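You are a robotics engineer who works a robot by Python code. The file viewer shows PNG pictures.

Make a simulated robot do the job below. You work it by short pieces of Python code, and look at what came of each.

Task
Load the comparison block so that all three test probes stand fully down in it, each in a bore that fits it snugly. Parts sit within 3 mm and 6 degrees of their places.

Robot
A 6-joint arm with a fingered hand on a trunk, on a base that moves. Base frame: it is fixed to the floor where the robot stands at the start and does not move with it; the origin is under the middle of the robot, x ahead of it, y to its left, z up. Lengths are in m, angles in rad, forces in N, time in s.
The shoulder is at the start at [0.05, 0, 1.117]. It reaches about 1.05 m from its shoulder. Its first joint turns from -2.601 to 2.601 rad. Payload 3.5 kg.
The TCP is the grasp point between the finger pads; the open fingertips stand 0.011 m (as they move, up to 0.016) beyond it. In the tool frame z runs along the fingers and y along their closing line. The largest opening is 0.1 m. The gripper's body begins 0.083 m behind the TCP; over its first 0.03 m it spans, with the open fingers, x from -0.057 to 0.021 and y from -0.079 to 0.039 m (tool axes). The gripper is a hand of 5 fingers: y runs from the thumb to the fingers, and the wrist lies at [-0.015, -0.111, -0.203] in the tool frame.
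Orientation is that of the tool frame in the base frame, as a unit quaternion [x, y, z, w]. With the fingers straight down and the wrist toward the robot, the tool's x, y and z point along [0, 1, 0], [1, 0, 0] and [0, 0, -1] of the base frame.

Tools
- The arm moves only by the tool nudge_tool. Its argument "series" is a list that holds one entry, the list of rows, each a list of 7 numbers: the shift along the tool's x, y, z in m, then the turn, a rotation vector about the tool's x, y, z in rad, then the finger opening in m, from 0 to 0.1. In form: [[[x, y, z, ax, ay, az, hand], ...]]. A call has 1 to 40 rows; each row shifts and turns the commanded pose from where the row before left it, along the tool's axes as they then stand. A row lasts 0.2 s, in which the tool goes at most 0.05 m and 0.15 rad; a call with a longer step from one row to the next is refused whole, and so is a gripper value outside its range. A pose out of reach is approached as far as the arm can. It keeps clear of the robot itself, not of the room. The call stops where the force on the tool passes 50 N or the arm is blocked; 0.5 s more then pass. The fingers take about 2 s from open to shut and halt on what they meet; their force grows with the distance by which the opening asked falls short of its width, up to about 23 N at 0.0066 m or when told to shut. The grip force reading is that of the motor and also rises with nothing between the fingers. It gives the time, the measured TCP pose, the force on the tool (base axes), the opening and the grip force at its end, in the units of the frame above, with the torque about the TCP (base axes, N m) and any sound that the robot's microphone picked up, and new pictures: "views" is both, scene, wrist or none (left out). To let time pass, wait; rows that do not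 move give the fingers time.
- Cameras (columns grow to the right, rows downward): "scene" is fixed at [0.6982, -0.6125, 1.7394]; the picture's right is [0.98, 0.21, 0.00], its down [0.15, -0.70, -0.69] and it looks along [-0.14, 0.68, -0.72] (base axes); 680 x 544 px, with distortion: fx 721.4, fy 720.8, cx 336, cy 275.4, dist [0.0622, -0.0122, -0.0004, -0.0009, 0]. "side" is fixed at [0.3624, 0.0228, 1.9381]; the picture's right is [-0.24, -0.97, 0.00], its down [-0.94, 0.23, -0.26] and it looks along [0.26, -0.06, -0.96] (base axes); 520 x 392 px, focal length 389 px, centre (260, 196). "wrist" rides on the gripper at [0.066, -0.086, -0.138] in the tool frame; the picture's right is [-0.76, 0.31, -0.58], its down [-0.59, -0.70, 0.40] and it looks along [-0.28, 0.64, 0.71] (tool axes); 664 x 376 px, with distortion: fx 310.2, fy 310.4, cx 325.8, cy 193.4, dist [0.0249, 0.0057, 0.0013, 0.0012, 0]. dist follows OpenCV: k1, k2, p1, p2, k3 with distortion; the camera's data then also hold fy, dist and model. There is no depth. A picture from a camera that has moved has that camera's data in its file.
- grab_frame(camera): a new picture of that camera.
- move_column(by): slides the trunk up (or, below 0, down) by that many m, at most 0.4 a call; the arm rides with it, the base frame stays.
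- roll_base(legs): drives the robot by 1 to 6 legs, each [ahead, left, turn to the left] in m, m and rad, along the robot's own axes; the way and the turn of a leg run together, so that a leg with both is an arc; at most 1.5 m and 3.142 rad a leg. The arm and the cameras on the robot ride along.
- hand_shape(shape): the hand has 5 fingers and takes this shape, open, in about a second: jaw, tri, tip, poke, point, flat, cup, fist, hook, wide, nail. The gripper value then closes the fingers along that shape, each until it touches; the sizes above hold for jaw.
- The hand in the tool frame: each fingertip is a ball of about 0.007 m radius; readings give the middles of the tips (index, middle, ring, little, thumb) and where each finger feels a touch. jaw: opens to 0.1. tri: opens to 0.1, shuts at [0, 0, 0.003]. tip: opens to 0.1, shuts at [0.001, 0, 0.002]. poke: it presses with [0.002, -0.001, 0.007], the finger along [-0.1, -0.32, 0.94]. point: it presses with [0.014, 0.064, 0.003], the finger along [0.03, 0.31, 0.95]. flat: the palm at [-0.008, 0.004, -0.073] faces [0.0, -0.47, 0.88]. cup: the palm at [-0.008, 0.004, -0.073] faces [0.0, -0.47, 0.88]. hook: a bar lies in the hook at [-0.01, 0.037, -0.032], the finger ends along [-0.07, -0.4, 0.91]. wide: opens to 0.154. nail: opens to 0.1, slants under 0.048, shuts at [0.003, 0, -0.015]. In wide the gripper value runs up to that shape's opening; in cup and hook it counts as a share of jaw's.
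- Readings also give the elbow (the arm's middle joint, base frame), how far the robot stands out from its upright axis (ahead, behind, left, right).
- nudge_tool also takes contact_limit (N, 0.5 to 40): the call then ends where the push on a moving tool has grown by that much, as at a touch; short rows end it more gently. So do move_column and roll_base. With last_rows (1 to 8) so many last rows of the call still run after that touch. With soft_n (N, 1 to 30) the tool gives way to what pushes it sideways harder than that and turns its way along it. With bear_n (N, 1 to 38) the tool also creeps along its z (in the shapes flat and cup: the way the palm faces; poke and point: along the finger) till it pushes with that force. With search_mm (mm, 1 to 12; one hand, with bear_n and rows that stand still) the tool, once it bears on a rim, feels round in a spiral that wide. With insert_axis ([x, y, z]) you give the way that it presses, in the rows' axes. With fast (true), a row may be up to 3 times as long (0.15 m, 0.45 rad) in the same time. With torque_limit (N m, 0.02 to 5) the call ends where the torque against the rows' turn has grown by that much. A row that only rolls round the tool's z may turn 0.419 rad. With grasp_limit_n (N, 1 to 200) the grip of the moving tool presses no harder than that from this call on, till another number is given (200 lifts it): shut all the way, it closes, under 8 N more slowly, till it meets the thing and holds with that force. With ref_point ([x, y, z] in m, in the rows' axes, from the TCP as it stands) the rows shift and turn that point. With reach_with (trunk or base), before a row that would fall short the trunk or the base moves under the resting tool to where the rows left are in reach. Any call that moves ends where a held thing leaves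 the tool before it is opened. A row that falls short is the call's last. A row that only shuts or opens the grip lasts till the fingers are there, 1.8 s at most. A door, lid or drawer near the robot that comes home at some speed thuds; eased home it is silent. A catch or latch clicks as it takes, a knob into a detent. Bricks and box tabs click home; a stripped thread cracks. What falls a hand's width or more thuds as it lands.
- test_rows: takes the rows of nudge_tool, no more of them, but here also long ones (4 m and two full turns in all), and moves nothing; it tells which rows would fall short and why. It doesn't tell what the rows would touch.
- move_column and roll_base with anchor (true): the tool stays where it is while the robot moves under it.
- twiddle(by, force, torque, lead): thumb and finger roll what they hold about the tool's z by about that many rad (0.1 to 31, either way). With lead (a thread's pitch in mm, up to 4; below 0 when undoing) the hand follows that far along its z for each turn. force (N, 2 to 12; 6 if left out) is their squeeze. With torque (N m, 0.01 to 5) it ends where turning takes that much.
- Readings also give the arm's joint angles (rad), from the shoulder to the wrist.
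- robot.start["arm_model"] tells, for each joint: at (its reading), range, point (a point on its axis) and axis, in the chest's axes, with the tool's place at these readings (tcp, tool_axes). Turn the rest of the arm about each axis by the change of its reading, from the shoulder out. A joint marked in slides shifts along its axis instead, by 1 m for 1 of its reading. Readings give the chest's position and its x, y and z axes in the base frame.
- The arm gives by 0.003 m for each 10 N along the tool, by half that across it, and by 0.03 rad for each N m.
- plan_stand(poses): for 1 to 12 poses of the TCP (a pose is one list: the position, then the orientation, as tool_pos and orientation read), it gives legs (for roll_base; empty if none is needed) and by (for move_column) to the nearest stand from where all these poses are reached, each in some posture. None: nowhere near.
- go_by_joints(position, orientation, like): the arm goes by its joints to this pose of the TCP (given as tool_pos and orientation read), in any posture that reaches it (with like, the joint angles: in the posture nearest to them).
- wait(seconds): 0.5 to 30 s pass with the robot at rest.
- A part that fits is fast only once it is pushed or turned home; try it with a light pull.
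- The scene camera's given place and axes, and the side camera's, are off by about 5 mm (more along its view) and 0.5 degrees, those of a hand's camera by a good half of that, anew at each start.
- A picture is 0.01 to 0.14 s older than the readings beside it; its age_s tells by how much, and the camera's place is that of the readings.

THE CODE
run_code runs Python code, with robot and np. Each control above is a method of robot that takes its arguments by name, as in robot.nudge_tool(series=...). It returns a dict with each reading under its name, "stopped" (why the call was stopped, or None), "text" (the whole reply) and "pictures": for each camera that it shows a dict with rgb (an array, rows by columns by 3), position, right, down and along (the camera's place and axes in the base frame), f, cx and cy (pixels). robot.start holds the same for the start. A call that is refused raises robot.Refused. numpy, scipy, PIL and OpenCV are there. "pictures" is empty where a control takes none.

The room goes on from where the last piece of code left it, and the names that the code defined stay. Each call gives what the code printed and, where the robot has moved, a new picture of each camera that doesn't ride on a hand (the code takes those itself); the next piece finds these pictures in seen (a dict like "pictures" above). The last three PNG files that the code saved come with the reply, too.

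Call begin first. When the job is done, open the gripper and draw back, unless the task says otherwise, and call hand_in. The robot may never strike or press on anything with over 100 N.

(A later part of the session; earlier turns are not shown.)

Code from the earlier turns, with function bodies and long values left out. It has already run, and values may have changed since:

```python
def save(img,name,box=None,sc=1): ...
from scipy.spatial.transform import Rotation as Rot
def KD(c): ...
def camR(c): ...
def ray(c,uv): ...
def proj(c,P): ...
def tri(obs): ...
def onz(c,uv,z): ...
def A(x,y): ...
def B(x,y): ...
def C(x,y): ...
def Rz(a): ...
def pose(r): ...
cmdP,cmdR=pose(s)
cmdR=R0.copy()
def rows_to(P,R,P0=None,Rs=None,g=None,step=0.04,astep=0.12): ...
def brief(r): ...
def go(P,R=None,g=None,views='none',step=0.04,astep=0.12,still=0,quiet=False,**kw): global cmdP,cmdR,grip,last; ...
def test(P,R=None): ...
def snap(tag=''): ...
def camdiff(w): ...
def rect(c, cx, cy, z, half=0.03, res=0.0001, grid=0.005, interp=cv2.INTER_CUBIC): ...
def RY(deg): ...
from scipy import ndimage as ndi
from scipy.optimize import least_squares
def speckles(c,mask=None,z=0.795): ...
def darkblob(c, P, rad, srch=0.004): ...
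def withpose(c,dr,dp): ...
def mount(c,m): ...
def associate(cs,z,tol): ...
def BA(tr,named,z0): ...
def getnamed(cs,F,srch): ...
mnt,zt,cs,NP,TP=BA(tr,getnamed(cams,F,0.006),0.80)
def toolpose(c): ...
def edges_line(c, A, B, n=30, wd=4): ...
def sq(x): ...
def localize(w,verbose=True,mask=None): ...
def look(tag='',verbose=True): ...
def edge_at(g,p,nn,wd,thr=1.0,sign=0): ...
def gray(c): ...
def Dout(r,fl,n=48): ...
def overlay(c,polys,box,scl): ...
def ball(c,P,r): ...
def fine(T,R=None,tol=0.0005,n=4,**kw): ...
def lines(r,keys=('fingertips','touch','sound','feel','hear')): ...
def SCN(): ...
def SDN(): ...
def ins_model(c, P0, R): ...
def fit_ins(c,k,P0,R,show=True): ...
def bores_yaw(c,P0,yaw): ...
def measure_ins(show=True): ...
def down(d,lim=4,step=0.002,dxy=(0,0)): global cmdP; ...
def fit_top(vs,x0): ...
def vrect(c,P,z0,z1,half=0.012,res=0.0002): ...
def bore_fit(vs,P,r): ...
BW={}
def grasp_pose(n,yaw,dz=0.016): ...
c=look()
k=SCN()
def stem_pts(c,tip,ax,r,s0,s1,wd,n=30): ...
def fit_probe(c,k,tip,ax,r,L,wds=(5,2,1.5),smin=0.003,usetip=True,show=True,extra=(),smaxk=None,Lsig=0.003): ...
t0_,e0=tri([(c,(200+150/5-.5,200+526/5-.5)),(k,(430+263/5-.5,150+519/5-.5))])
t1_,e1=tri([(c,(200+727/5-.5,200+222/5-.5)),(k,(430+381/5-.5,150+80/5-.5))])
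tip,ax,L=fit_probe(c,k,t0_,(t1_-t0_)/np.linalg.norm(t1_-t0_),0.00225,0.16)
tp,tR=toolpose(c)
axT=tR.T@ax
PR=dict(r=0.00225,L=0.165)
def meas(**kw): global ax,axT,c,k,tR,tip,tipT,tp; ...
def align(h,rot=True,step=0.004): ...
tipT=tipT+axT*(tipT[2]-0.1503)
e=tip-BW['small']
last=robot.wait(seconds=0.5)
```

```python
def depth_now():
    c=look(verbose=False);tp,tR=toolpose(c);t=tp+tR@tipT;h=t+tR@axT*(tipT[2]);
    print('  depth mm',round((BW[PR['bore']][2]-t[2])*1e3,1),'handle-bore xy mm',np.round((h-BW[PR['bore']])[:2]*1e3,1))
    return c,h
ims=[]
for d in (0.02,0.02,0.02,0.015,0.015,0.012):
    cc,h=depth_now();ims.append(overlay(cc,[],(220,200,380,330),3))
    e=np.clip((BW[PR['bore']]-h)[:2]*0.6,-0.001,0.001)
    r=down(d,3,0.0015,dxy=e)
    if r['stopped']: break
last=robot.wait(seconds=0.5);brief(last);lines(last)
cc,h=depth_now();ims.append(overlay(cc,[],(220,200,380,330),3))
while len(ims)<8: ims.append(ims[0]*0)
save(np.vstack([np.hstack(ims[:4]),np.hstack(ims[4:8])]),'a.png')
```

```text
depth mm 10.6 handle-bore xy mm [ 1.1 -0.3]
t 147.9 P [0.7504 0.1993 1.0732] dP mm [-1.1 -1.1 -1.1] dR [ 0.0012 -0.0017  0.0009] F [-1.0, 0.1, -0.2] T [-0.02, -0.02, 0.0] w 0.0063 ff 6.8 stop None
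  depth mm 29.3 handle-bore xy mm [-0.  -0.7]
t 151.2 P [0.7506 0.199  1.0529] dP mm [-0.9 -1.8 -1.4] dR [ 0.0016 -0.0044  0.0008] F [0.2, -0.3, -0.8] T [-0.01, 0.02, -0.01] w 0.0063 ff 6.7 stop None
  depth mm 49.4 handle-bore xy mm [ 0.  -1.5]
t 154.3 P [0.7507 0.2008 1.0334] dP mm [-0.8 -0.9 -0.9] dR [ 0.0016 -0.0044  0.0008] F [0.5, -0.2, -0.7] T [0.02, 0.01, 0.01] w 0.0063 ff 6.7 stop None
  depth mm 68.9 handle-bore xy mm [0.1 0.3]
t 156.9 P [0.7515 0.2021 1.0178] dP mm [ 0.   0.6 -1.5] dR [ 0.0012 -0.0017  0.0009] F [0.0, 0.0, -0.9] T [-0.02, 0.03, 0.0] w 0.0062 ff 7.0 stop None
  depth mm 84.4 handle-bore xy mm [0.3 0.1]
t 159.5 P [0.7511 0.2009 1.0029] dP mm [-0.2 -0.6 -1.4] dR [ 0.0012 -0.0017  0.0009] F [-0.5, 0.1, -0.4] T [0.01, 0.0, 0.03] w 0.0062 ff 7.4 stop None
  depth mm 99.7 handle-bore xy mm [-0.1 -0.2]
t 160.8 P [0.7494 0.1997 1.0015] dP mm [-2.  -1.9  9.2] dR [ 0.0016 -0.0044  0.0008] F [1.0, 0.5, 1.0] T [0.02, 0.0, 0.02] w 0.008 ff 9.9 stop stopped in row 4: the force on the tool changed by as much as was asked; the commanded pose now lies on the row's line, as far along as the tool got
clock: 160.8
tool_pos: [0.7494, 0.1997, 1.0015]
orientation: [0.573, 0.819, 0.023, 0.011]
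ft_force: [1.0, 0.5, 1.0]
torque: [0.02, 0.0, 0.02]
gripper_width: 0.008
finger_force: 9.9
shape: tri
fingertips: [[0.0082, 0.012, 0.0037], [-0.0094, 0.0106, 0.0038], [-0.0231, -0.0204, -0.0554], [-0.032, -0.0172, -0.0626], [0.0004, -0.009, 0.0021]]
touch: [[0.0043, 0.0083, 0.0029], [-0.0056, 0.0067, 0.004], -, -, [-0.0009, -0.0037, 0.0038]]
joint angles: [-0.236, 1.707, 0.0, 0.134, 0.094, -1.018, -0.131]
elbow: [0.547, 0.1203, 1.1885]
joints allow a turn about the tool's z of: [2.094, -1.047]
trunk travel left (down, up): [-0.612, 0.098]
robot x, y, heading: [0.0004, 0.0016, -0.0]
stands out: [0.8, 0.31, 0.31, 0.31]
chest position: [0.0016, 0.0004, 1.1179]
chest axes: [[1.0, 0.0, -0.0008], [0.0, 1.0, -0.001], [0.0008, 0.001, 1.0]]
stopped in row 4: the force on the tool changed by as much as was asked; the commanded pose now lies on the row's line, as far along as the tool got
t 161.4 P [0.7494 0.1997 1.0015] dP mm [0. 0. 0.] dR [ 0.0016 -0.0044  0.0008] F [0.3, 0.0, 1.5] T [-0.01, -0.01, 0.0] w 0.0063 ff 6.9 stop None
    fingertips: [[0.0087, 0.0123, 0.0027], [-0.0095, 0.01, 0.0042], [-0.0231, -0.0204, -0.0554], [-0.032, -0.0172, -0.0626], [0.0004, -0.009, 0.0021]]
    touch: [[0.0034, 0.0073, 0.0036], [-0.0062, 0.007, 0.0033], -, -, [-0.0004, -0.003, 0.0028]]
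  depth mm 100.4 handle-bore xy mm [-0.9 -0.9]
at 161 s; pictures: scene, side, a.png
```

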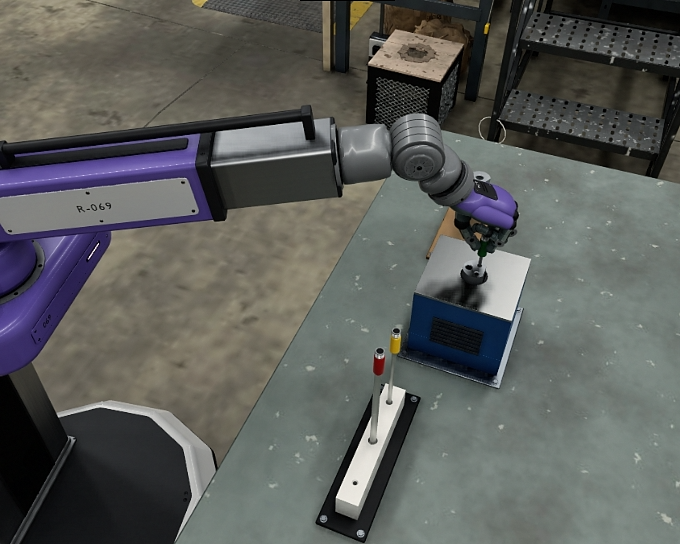

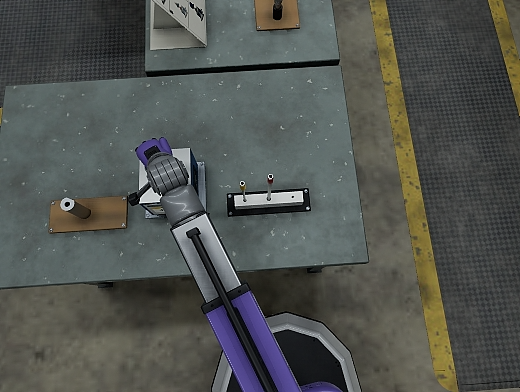

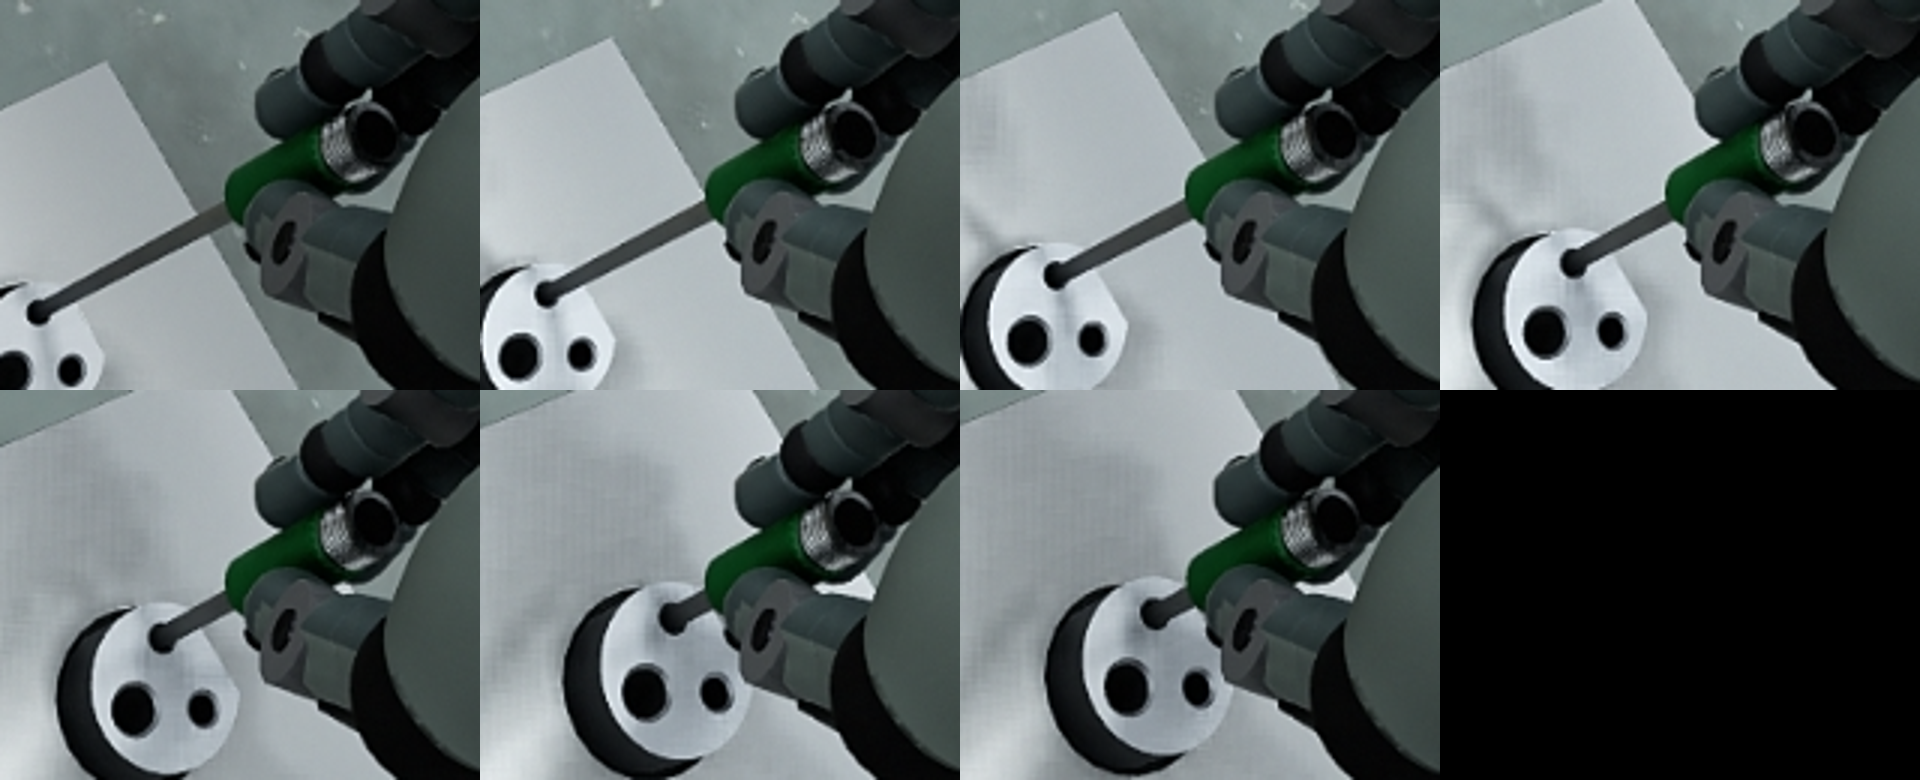

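```python
go(cmdP,g=0.04,still=5);lines(last,('touch','sound'))
go(cmdP+[0,0,0.05],step=0.008,contact_limit=3)
go([0.745,0.18,1.10],RY(20),still=2);c=look();k=SCN()
gt=[darkblob(v,[BW['small'][0],BW['small'][1],1.017],0.0045) for v in (c,k)];print(gt)
if all(gt): print('green top',tri([(c,gt[0][0]),(k,gt[1][0])]))
GC=np.array([-0.0005,0.0025,0])
P,R=grasp_pose('yel',35)
go([P[0]+0.005,P[1],1.11],R,g=0.035)
go([P[0],P[1],1.05],R,step=0.01,still=2,contact_limit=3);c=look()
print(darkblob(c,NP['yel'],0.0045),NP['yel'])
k=SCN();k2=SDN()
save(c['rgb'],'a.png',sc=2);save(overlay(k,[],(300,230,480,420),4),'b.png')
```

```text
t 164.1 P [0.7495 0.1997 1.0011] dP mm [ 0.1  0.  -0.4] dR [ 0.0012 -0.0017  0.0009] F [-0.1, 0.0, 0.1] T [-0.02, -0.01, -0.01] w 0.04 ff 0.0 stop None
t 166.5 P [0.751  0.2002 1.0511] dP mm [ 1.6  0.5 -0.4] dR [ 0.0016 -0.0044  0.0008] F [0.4, 0.8, -0.2] T [0.01, 0.03, -0.02] w 0.04 ff 0.0 stop None
t 167.3 P [0.7456 0.1815 1.0991] dP mm [ 0.6  1.5 -0.9] dR [ 0.      0.     -0.0009] F [-1.0, 0.2, 0.3] T [0.02, 0.0, -0.01] w 0.04 ff 0.2 stop None
 loc n 28 px 0.07 corr [ 1.5  0.1  0.4  0.3 -0.5  0.2] tool [0.7455 0.1812 1.099 ] tool-cmd mm [ 0.5  1.2 -1. ] mrad [ 0.4  0.9 -0.3]
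[(array([253.7569, 255.7284]), array([0.7538, 0.2029, 1.017 ]), np.float32(115.498825)), (array([485.4624, 233.9319]), array([0.753 , 0.2025, 1.017 ]), np.float32(79.06838))]
green top (array([0.7534, 0.2028, 1.017 ]), [array([-0.3,  0.5]), array([ 0.3, -0.1])])
t 169.4 P [ 0.6578 -0.0035  1.1127] dP mm [ 2.7 -0.3  2.7] dR [ 0.0009  0.0018 -0.0005] F [0.1, -0.9, 0.0] T [-0.01, -0.02, 0.03] w 0.0347 ff 0.1 stop None
t 172.4 P [ 0.6517 -0.0004  1.0493] dP mm [ 1.6  2.8 -0.7] dR [ 0.0027  0.0009 -0.0005] F [-0.4, -0.7, 0.5] T [0.0, -0.02, 0.01] w 0.0347 ff 0.2 stop None
 loc n 18 px 0.1 corr [ 0.6 -2.4 -0.7 -0.4 -0.3  0.3] tool [ 0.6517 -0.0005  1.0487] tool-cmd mm [ 1.6  2.7 -1.3] mrad [ 0.4  1.7 -0.9]
(array([294.4354, 274.6865]), array([ 0.6532, -0.0021,  1.0083]), np.float32(60.545055)) [ 0.6524 -0.0021  1.0083]
at 172 s; pictures: scene, side, a.png, b.png
```

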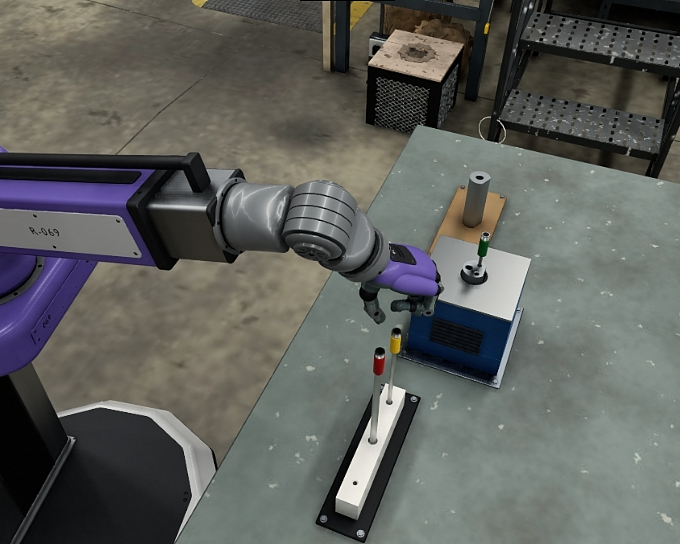

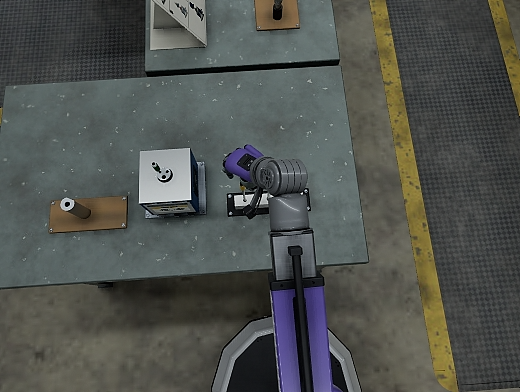

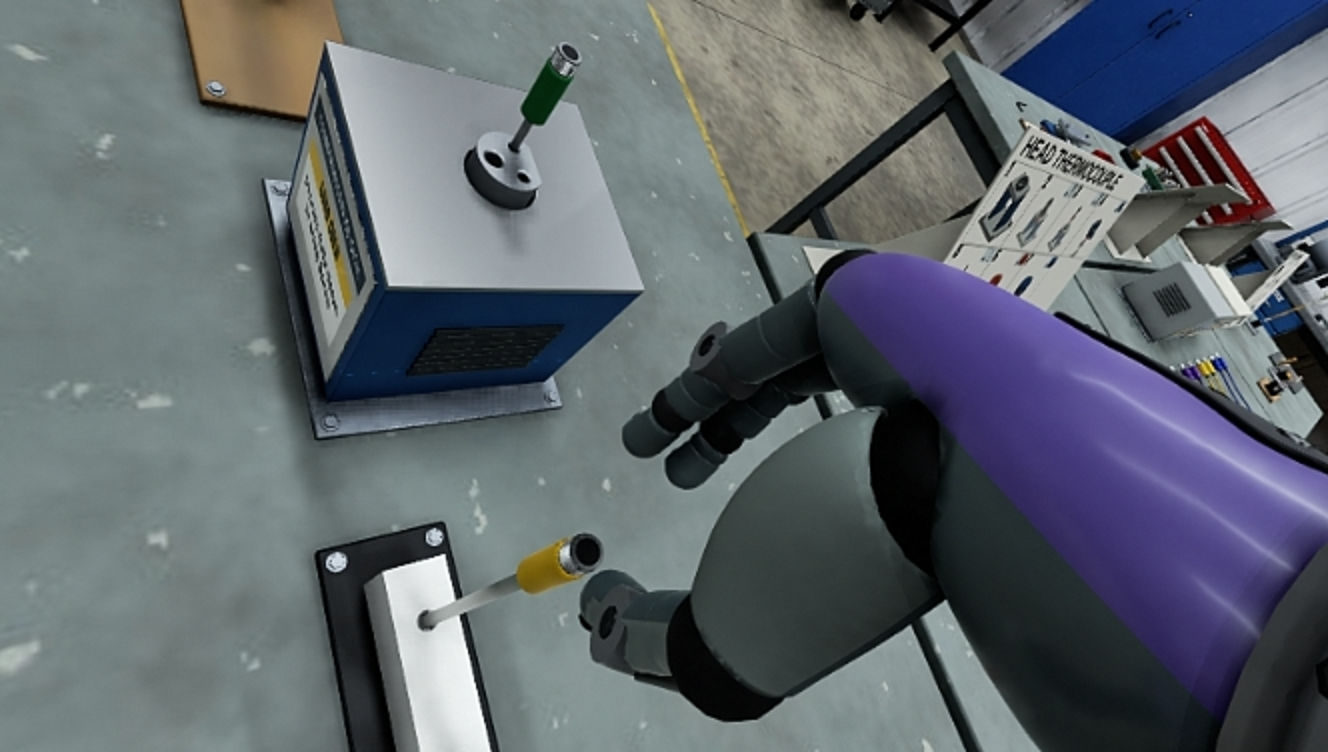

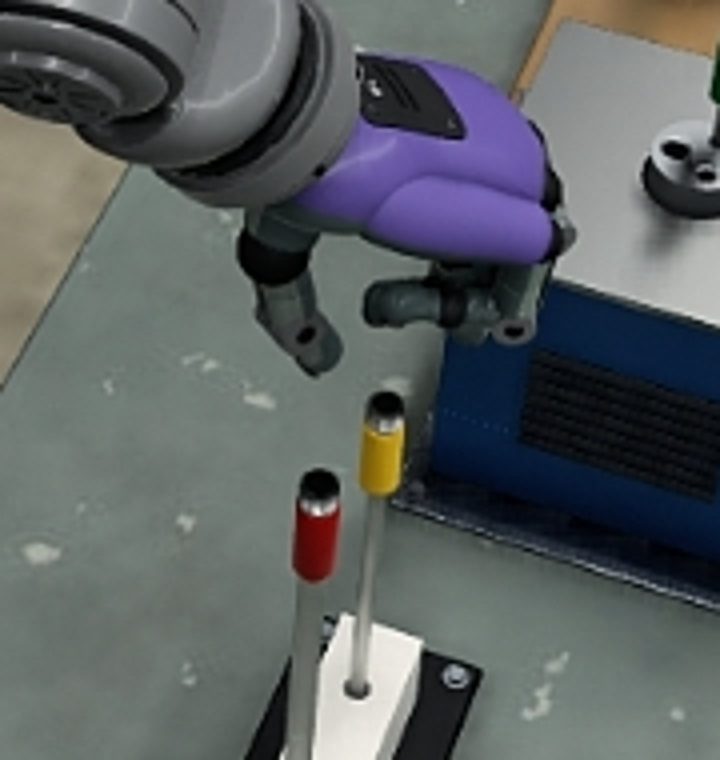

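```python
go(P+[-0.0008,-0.002,0.001],R,step=0.004,contact_limit=2.5)
assert not last['stopped']
c=fine(P,n=3,tol=0.0007)
ims=[overlay(c,[],(200,190,400,340),3)]
go(cmdP,g=0.022,still=2)
go(cmdP,g=0.0,still=6,grasp_limit_n=10);lines(last)
last=robot.wait(seconds=1.5);brief(last);lines(last)
c=look();ims.append(overlay(c,[],(200,190,400,340),3))
save(np.hstack(ims),'a.png')
```

```text
t 175.8 P [ 0.6529 -0.0036  0.9916] dP mm [ 3.6  1.6 -1.7] dR [ 0.0027  0.0009 -0.0005] F [0.0, 1.1, -0.4] T [-0.01, 0.02, 0.0] w 0.0347 ff 0.0 stop None
  fine err mm [-1.2  0.3  0.3]
  fine err mm [-0.1  0.   0.3]
t 178.4 P [ 0.65   -0.0046  0.9928] dP mm [ 1.9  0.3 -0.8] dR [ 0.0009  0.0018 -0.0005] F [-0.1, -0.2, -0.5] T [0.0, 0.03, 0.0] w 0.0225 ff 0.0 stop None
t 180.9 P [ 0.6501 -0.0046  0.9927] dP mm [ 2.   0.3 -0.9] dR [ 0.0027  0.0009 -0.0005] F [0.5, -0.8, -0.2] T [0.04, -0.03, 0.03] w 0.0065 ff 6.9 stop None
    fingertips: [[0.0081, 0.0064, 0.0024], [-0.0087, 0.0098, 0.0032], [-0.0231, -0.0202, -0.0539], [-0.0313, -0.0173, -0.0615], [0.0009, -0.0118, 0.0011]]
    touch: [[0.0039, 0.004, 0.0022], [-0.0063, 0.0061, 0.004], -, -, [-0.0004, -0.0058, 0.0019]]
t 182.4 P [ 0.65   -0.0046  0.9928] dP mm [ 1.9  0.3 -0.8] dR [ 0.0009  0.0018 -0.0005] F [0.6, -0.3, -0.2] T [-0.01, 0.01, 0.01] w 0.0049 ff 7.3 stop None
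    fingertips: [[0.0081, 0.0064, 0.0024], [-0.0087, 0.0098, 0.0032], [-0.0223, -0.0193, -0.0549], [-0.033, -0.0165, -0.063], [-0.0008, -0.0125, 0.0025]]
    touch: [[0.0039, 0.0041, 0.0012], [-0.0052, 0.0062, 0.0039], -, -, [-0.0007, -0.0067, 0.0032]]
 loc n 11 px 0.14 corr [-0.  -1.3  1.1 -0.8 -1.1  0.4] tool [ 0.6502 -0.0033  0.9919] tool-cmd mm [ 2.1  1.6 -1.7] mrad [ 0.9  2.  -0.8]
at 182 s; pictures: scene, side, a.png
```

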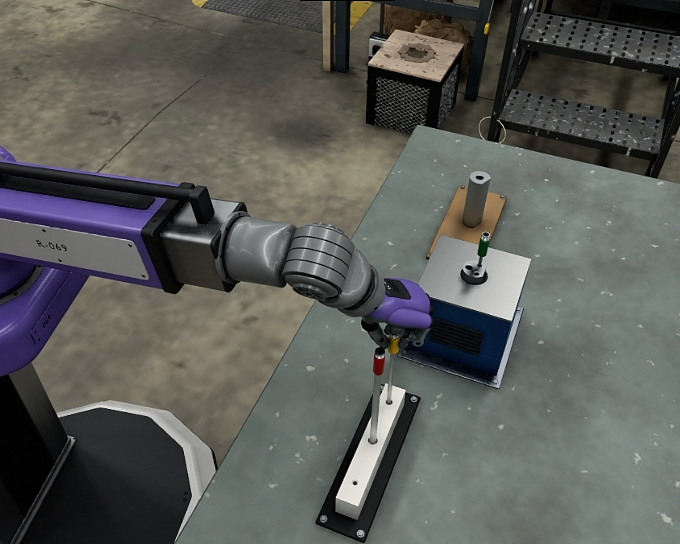

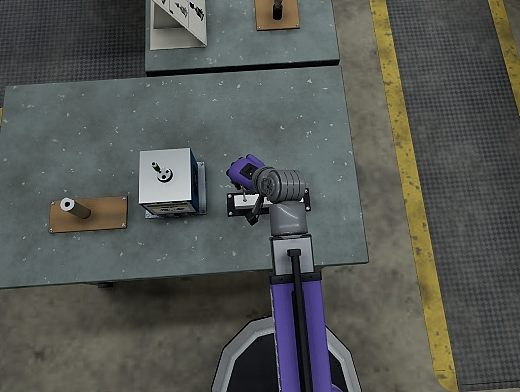

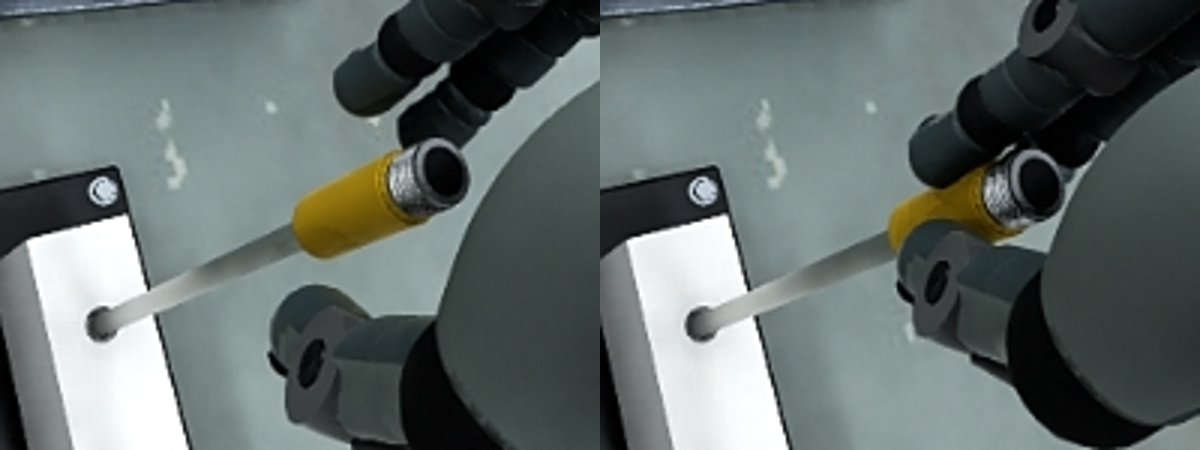

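```python
r=go(cmdP+[0,0,0.055],step=0.003,contact_limit=5);lines(last,('touch','sound'))
assert not r['stopped']
go([cmdP[0]+0.01,cmdP[1]+0.01,1.175],step=0.015)
go([0.751,0.155,1.175],RY(25),step=0.015,still=3);lines(last)
c=look();k=SCN()
save(np.hstack([overlay(c,[],(180,200,380,350),5),overlay(k,[],(440,150,540,300),5)]),'b.png')
```

```text
t 186.7 P [ 0.6504 -0.0033  1.0485] dP mm [ 2.3  1.6 -0.1] dR [ 0.0009  0.0018 -0.0005] F [-1.0, 0.2, -0.2] T [0.02, -0.02, 0.0] w 0.0032 ff 9.9 stop None
    touch: [[0.0043, 0.0039, 0.0018], [-0.0068, 0.0073, 0.0039], -, -, [-0.0008, -0.005, 0.0022]]
t 189.0 P [0.6603 0.0061 1.1758] dP mm [2.2 1.  0.8] dR [-0.0009  0.0027 -0.0005] F [-0.6, -0.2, -0.3] T [-0.01, 0.01, 0.01] w 0.0035 ff 10.0 stop None
t 192.1 P [0.7539 0.1575 1.1734] dP mm [ 2.9  2.5 -1.6] dR [-0.0045  0.0005  0.0001] F [-0.4, 0.7, -0.5] T [-0.04, 0.0, 0.01] w 0.004 ff 9.9 stop None
    fingertips: [[0.0084, 0.0045, 0.0019], [-0.009, 0.0102, 0.0042], [-0.0223, -0.0193, -0.0549], [-0.033, -0.0165, -0.063], [0.0004, -0.0115, 0.0019]]
    touch: [[0.0039, 0.0037, 0.0021], [-0.0065, 0.0071, 0.0023], -, -, [-0.0007, -0.0044, 0.0034]]
 loc n 31 px 0.08 corr [ 1.4 -0.2 -0.7  0.  -0.   0.8] tool [0.7533 0.1569 1.1728] tool-cmd mm [ 2.3  1.9 -2.2] mrad [-3.   1.8  1. ]
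at 192 s; pictures: scene, side, b.png
```

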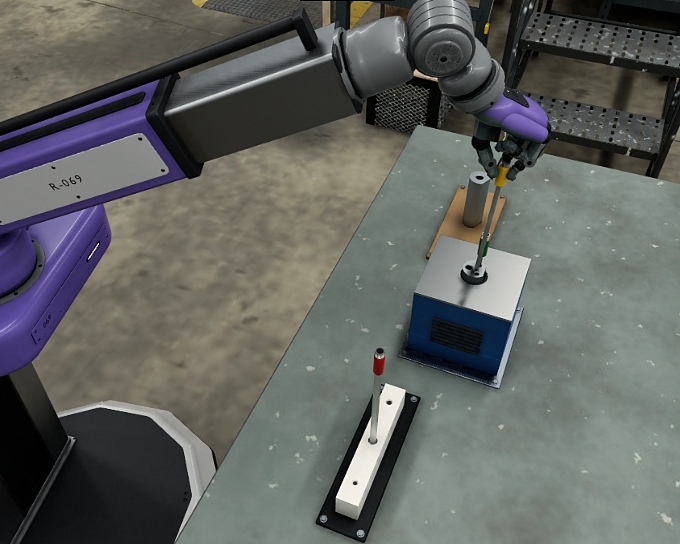

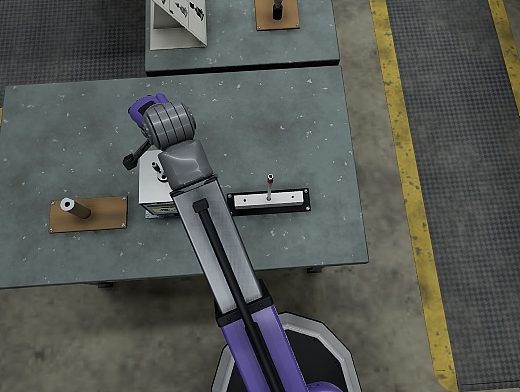

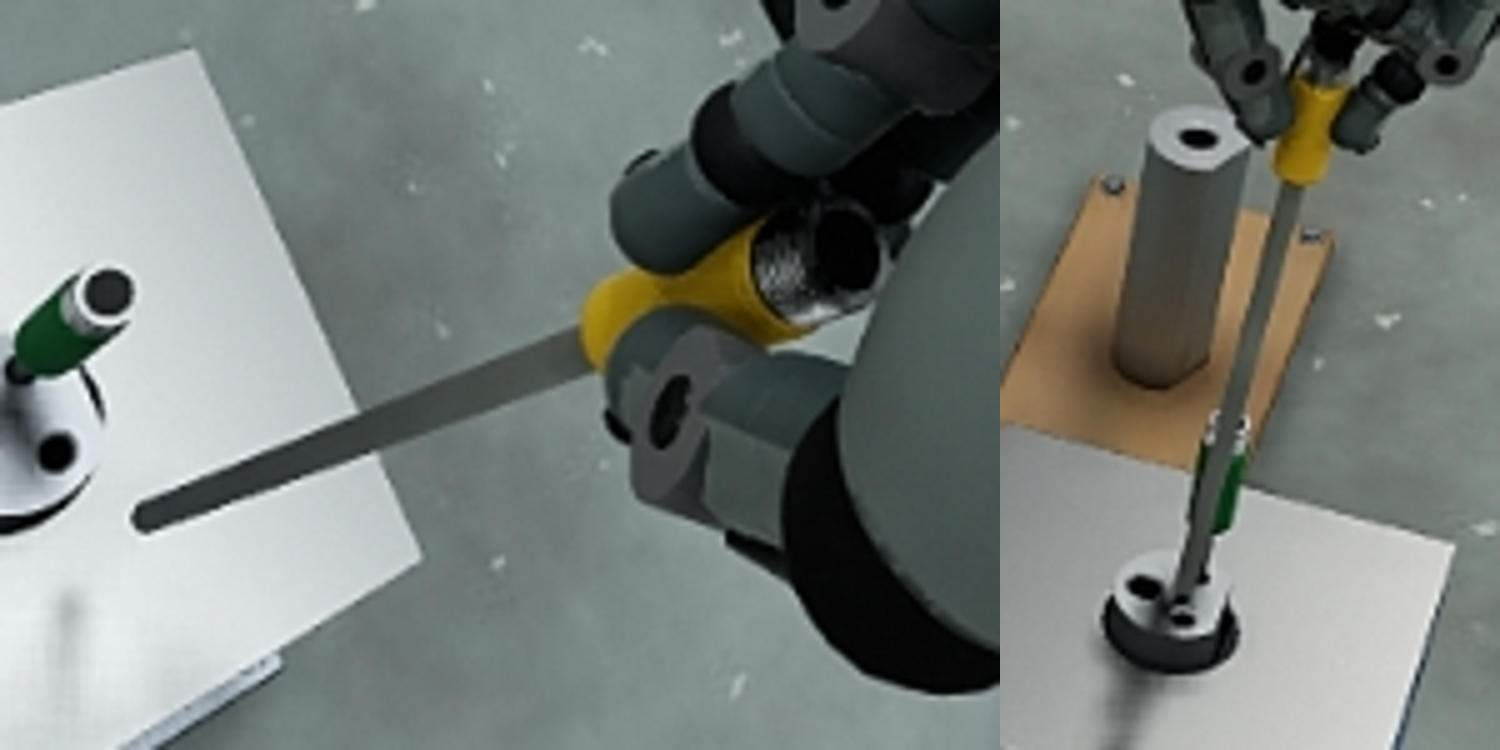

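```python
go([0.778,0.16,1.175],step=0.007,still=3);lines(last)
PR=dict(r=0.003,L=0.205,bore='mid')
c=look();tp,tR=toolpose(c)
o,d=ray(c,(180+146/5-.5,200+518/5-.5));dT=tR.T@d;oT=tR.T@(o-tp);tipT=oT+dT*(0.190-oT[2])/dT[2]
axT=np.array([-0.002,0.002,0])-tipT;axT/=np.linalg.norm(axT);print(tipT,axT)
meas()
```

```text
t 194.0 P [0.7773 0.1615 1.1729] dP mm [-0.7  1.5 -2.1] dR [-0.0028 -0.0006  0.0028] F [-0.2, -0.2, -0.8] T [0.01, 0.01, 0.04] w 0.0046 ff 10.1 stop None
    fingertips: [[0.0071, 0.0058, 0.0025], [-0.009, 0.0102, 0.0042], [-0.0223, -0.0193, -0.0549], [-0.033, -0.0165, -0.063], [0.0003, -0.0097, 0.002]]
    touch: [[0.0043, 0.0047, 0.0018], [-0.0061, 0.0066, 0.0027], -, -, [-0.0007, -0.0045, 0.0016]]
 loc n 32 px 0.08 corr [ 1.8  0.7  0.1 -0.4  0.3  0.5] tool [0.7788 0.1619 1.1735] tool-cmd mm [ 0.8  1.9 -1.5] mrad [-3.5  1.6  0.9]
[ 0.0085 -0.0009  0.19  ] [-0.0554  0.0151 -0.9983]
  tip [0.7743 0.1663 0.9842] tilt deg [ 1.73 -1.4 ] L 0.205 n [30, 30] 2 False res 0.03 dia 6.2
  tip-bore mm [ 23.49 -17.84  32.29] tipT [  6.4  -1.7 189.3]
at 194 s; pictures: scene, side, a.png
```

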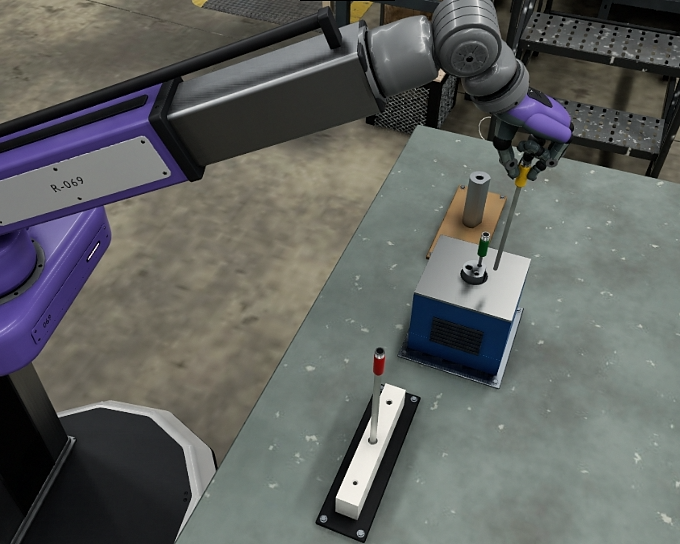

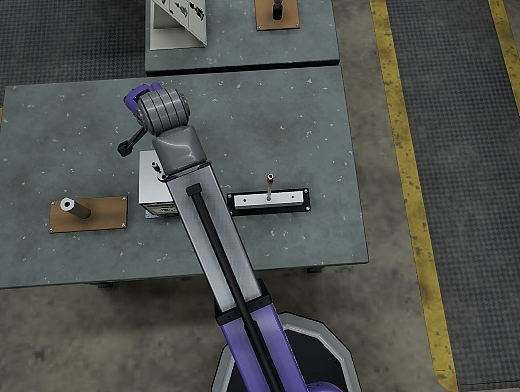

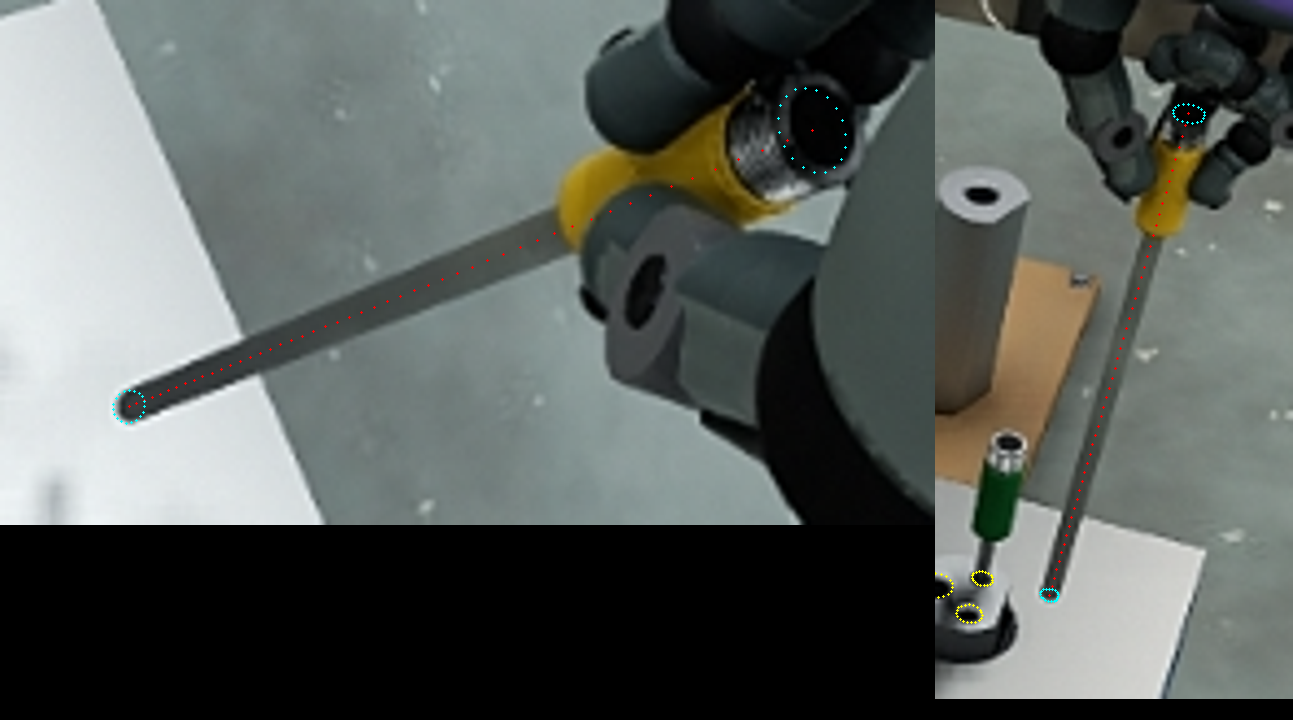

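```python
for nm,r_ in(('big',0.006),('mid',0.0043)):
    b=darkblob(c,BW[nm],r_-0.0003,0.002);print(nm,BW[nm],b and b[1])
dR=Rot.align_vectors([[0,0,1.]],[ax])[0].as_matrix()
go(cmdP+(BW['mid']+[0.012,-0.012,0.02]-dR@(tip-tp)-tp),dR@cmdR,step=0.004,astep=0.01,still=3);meas()
for nm,r_ in(('big',0.006),('mid',0.0043)):
    b=darkblob(c,BW[nm],r_-0.0003,0.002);print(nm,BW[nm],b and b[1])
align(0.006,step=0.003);meas(usetip=False,smin=0.008,wds=(3,2,1.5))
```

```text
big [0.738  0.1958 0.9519] [0.7378 0.1958 0.9519]
mid [0.7508 0.1842 0.9519] [0.7507 0.1841 0.9519]
t 195.9 P [0.7617 0.172  1.1615] dP mm [ 0.9  1.5 -1.3] dR [-0.001   0.0015  0.0028] F [-0.1, 1.0, -0.9] T [-0.02, -0.02, 0.01] w 0.0046 ff 10.5 stop None
  tip [0.7626 0.1727 0.972 ] tilt deg [-0.04 -0.1 ] L 0.2072 n [30, 30] 2 True res 0.03 dia 6.18
  tip-bore mm [ 11.81 -11.5   20.15] tipT [  6.8  -1.8 189.3]
big [0.738  0.1958 0.9519] [0.738  0.1958 0.9519]
mid [0.7508 0.1842 0.9519] [0.7509 0.1841 0.9519]
t 198.0 P [0.7509 0.1837 1.1469] dP mm [ 1.8  1.4 -1.8] dR [0.0007 0.0008 0.0028] F [0.1, 0.1, -0.5] T [0.03, 0.04, -0.01] w 0.0046 ff 9.9 stop None
  tip [0.7517 0.1847 0.9593] tilt deg [ 0.03 -0.16] L 0.205 n [30, 29] 0 True res 0.04 dia 6.21
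  tip-bore mm [0.89 0.55 7.37] tipT [  6.7  -1.6 187.7]
at 198 s; pictures: scene, side, a.png
```

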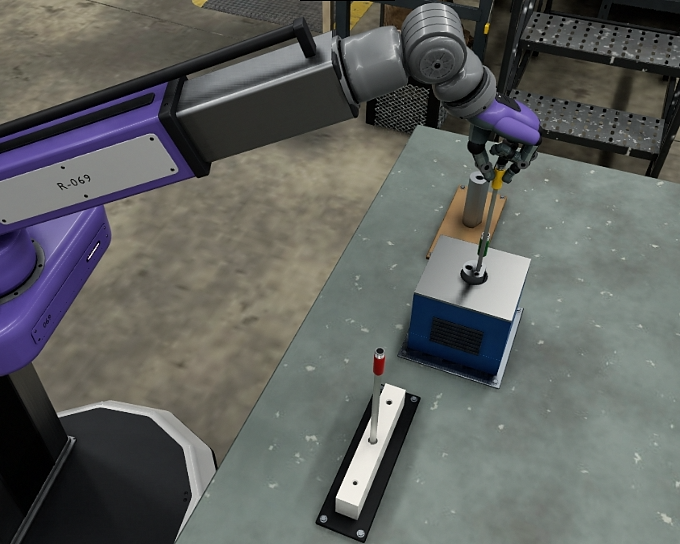

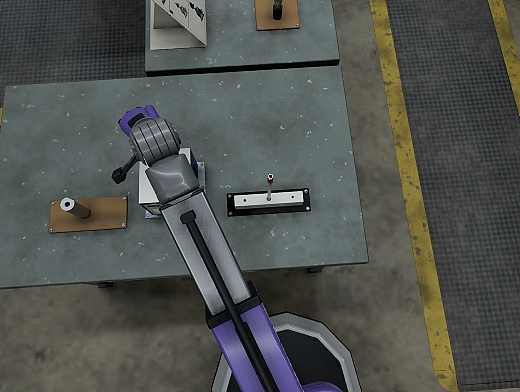

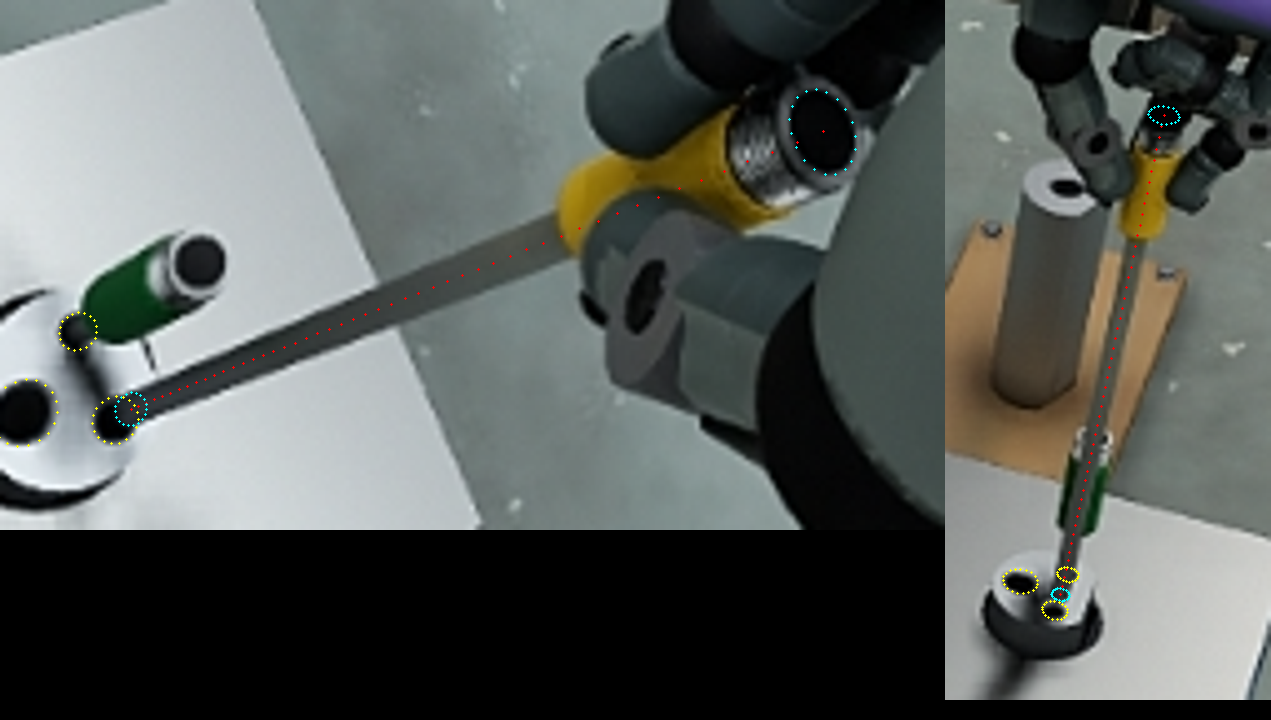

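```python
PR['L']=0.207;tipT=tipT+axT*(tipT[2]-0.1893)
e=tip-BW['mid']
go(cmdP+[-e[0],-e[1],-0.003],step=0.001,still=2);meas(wds=(2,1.5),usetip=False,smin=0.008)
e=tip-BW['mid']
if np.abs(e[:2]).max()>0.0007:
    go(cmdP-[0.7*e[0],0.7*e[1],0],still=2);meas(wds=(2,1.5),usetip=False,smin=0.008)
e=tip-BW['mid']
if np.abs(e[:2]).max()<0.0013:
    r=down(0.012,2.5,0.0007)
    last=robot.wait(seconds=0.5);brief(last)
    meas(wds=(2,1.5),usetip=False,smin=0.02)
```

```text
t 199.3 P [0.7488 0.1831 1.1435] dP mm [ 0.6  1.3 -2.2] dR [0.0007 0.0008 0.0028] F [-0.6, -0.2, 0.4] T [0.02, -0.02, -0.02] w 0.0039 ff 9.3 stop None
  tip [0.7519 0.1852 0.9541] tilt deg [-0.59 -0.63] L 0.207 n [30, 29] 0 True res 0.04 dia 6.19
  tip-bore mm [1.07 0.99 2.25] tipT [  7.1   0.8 189.9]
t 200.0 P [0.7483 0.1824 1.1446] dP mm [ 0.8  1.3 -1.1] dR [0.0007 0.0008 0.0028] F [-1.0, -0.2, -0.1] T [0.03, 0.04, -0.02] w 0.0039 ff 10.5 stop None
  tip [0.7514 0.1842 0.954 ] tilt deg [-0.59 -0.56] L 0.207 n [30, 30] 0 True res 0.03 dia 6.2
  tip-bore mm [0.62 0.06 2.06] tipT [  7.1   0.8 190. ]
t 203.9 P [0.7479 0.1814 1.1318] dP mm [ 0.4  0.3 -1.9] dR [0.0007 0.0008 0.0028] F [-1.0, -0.3, -0.5] T [-0.04, -0.03, 0.01] w 0.0039 ff 10.1 stop None
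t 204.4 P [0.7479 0.1814 1.1318] dP mm [ 0.4  0.3 -1.9] dR [0.0007 0.0008 0.0028] F [0.4, -0.6, -0.3] T [-0.02, 0.03, 0.03] w 0.0039 ff 10.0 stop None
  tip [0.7508 0.184  0.9418] tilt deg [-0.63 -0.57] L 0.207 n [30, 28] 0 True res 0.03 dia 6.21
  tip-bore mm [  0.04  -0.14 -10.1 ] tipT [  7.1   0.9 189.8]
at 204 s; pictures: scene, side, a.png
```

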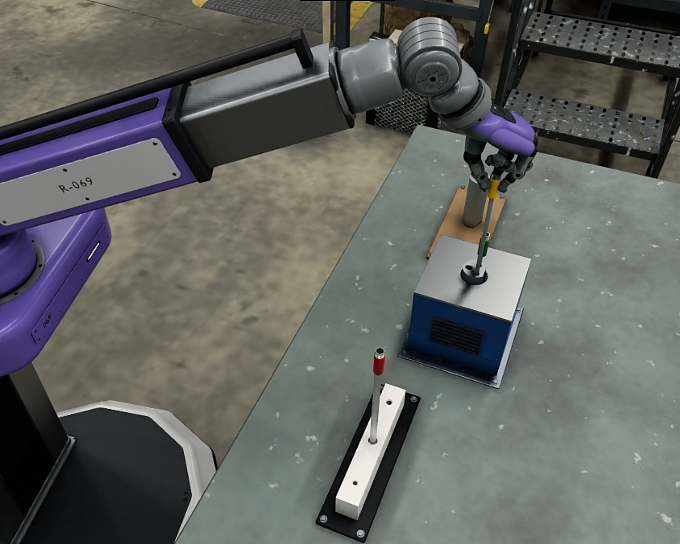

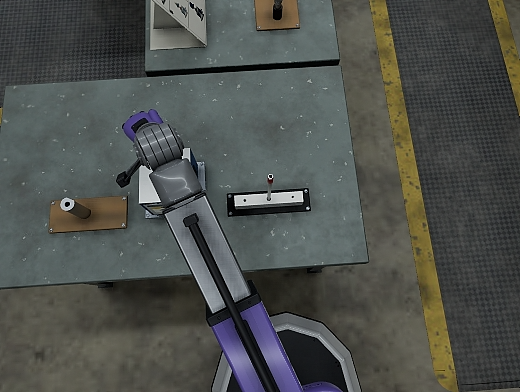

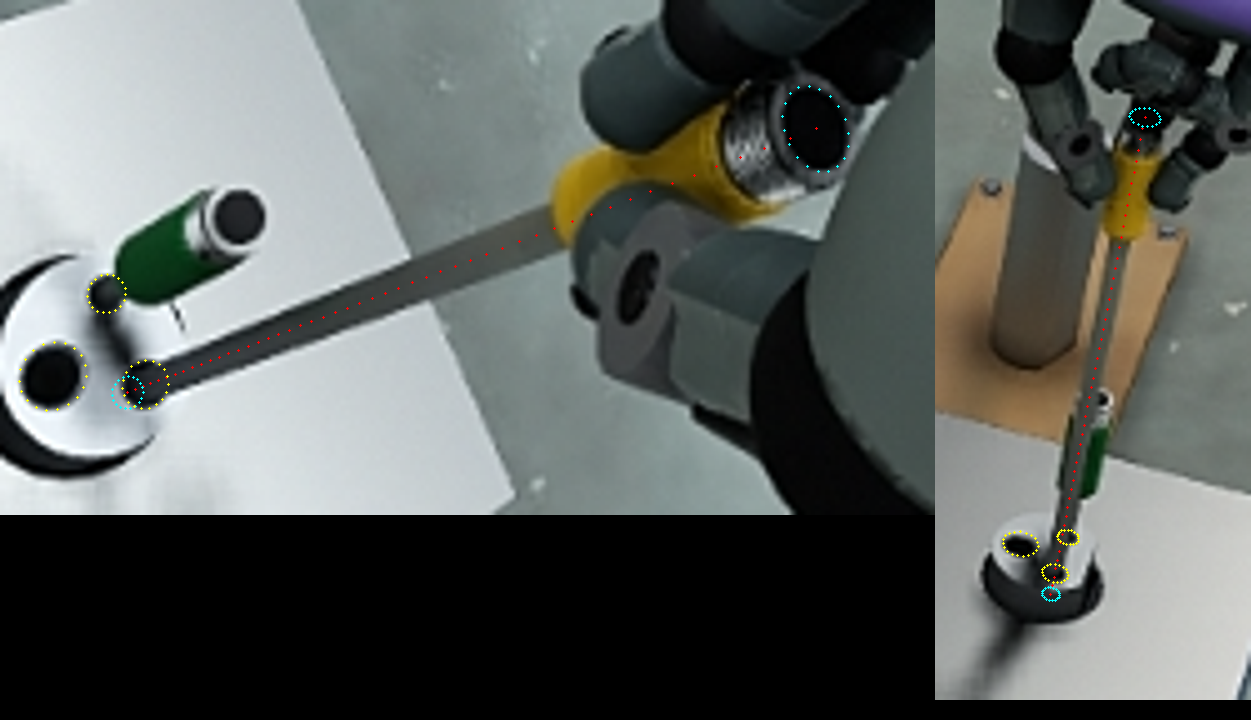

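```python
align(tip[2]-BW['mid'][2]-0.002,step=0.002);meas(wds=(2,1.5),usetip=False,smin=0.02)
def feed(ds):
    global last
    ims=[]
    for d in ds:
        cc,h=depth_now();ims.append(overlay(cc,[],(200,200,380,335),2.6))
        e=np.clip((BW[PR['bore']]-h)[:2]*0.6,-0.001,0.001)
        r=down(d,3,0.0015,dxy=e)
        if r['stopped']: break
    last=robot.wait(seconds=0.5);brief(last);lines(last)
    cc,h=depth_now();ims.append(overlay(cc,[],(200,200,380,335),2.6))
    while len(ims)<8: ims.append(ims[0]*0)
    save(np.vstack([np.hstack(ims[:4]),np.hstack(ims[4:8])]),'a.png')
feed((0.02,0.02,0.02,0.015,0.010,0.008))
```

```text
t 205.3 P [0.7494 0.1842 1.1289] dP mm [-0.1  1.1 -2.8] dR [-0.004   0.0038 -0.0003] F [0.0, -0.3, -1.6] T [-0.03, -0.01, -0.01] w 0.004 ff 9.7 stop None
  tip [0.7506 0.184  0.9397] tilt deg [-0.15  0.24] L 0.207 n [30, 28] 0 True res 0.05 dia 6.2
  tip-bore mm [ -0.16  -0.17 -12.15] tipT [  6.6   1.7 189.7]
  depth mm 12.1 handle-bore xy mm [-0.7  0.6]
t 208.4 P [0.751  0.184  1.1096] dP mm [ 1.1  1.3 -2.1] dR [-0.0023  0.0027 -0.0003] F [-0.9, 0.1, -0.4] T [-0.01, 0.01, -0.02] w 0.004 ff 10.4 stop None
  depth mm 31.7 handle-bore xy mm [ 0.8 -0.2]
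t 211.6 P [0.7517 0.1829 1.0907] dP mm [ 2.3  0.  -1. ] dR [-0.0023  0.0027 -0.0003] F [-0.3, 0.0, 0.5] T [0.04, 0.01, 0.01] w 0.0043 ff 10.3 stop None
  depth mm 51.3 handle-bore xy mm [ 1.9 -0.6]
t 214.7 P [0.748  0.1837 1.0701] dP mm [-0.4  0.5 -1.6] dR [-0.0034  0.0011 -0.0003] F [0.4, 0.4, -0.4] T [-0.02, -0.02, 0.0] w 0.0039 ff 10.0 stop None
  depth mm 71.3 handle-bore xy mm [-0.7 -0.5]
t 217.4 P [0.7483 0.1847 1.0566] dP mm [-0.5  1.2 -0.1] dR [-0.0034  0.0011 -0.0003] F [-0.2, -0.4, -0.4] T [-0.03, 0.01, 0.01] w 0.0037 ff 9.9 stop None
  depth mm 85.4 handle-bore xy mm [-0.6  0.4]
t 219.2 P [0.7486 0.1836 1.0447] dP mm [-0.6  0.3 -2. ] dR [-0.0034  0.0011 -0.0003] F [0.0, 0.0, -0.3] T [-0.03, -0.02, -0.03] w 0.0037 ff 9.5 stop None
  depth mm 96.7 handle-bore xy mm [-0.7  0.1]
t 221.0 P [0.7489 0.1848 1.0423] dP mm [-0.7  1.5  3.6] dR [-0.0034  0.0011 -0.0003] F [-1.0, -0.3, 1.2] T [0.0, -0.03, 0.01] w 0.0038 ff 9.9 stop stopped in row 6: the force on the tool changed by as much as was asked; the commanded pose now lies on the row's line, as far along as the tool got
clock: 221.0
tool_pos: [0.7489, 0.1848, 1.0423]
orientation: [0.537, 0.843, -0.012, 0.018]
ft_force: [-1.0, -0.3, 1.2]
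torque: [0.0, -0.03, 0.01]
gripper_width: 0.0038
finger_force: 9.9
shape: tri
fingertips: [[0.0098, 0.0059, 0.0018], [-0.0075, 0.01, 0.0041], [-0.0223, -0.0193, -0.0549], [-0.033, -0.0165, -0.063], [0.0016, -0.0109, 0.0029]]
touch: [[0.0051, 0.0051, 0.0017], [-0.0043, 0.0068, 0.0035], -, -, [-0.0002, -0.0046, 0.0031]]
joint angles: [-0.213, 1.777, 0.0, 0.148, 0.112, -1.14, -0.251]
elbow: [0.5545, 0.1103, 1.2261]
joints allow a turn about the tool's z of: [2.094, -0.873]
trunk travel left (down, up): [-0.612, 0.098]
robot x, y, heading: [0.0004, 0.0016, -0.0]
stands out: [0.799, 0.31, 0.31, 0.31]
chest position: [0.0012, 0.0016, 1.1166]
chest axes: [[1.0, 0.0, -0.0008], [0.0, 1.0, -0.0009], [0.0008, 0.0009, 1.0]]
stopped in row 6: the force on the tool changed by as much as was asked; the commanded pose now lies on the row's line, as far along as the tool got
t 221.5 P [0.749  0.1851 1.0423] dP mm [0.1 0.3 0. ] dR [-0.0034  0.0011 -0.0003] F [-0.3, -0.9, 0.9] T [0.0, -0.01, 0.0] w 0.0038 ff 9.9 stop None
    fingertips: [[0.0098, 0.0059, 0.0018], [-0.0075, 0.01, 0.0041], [-0.0223, -0.0193, -0.0549], [-0.033, -0.0165, -0.063], [0.0016, -0.0109, 0.0029]]
    touch: [[0.0038, 0.0052, 0.0027], [-0.005, 0.0067, 0.0036], -, -, [-0.0001, -0.0045, 0.0034]]
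  depth mm 100.3 handle-bore xy mm [0.2 0.3]
at 222 s; pictures: scene, side, a.png
```

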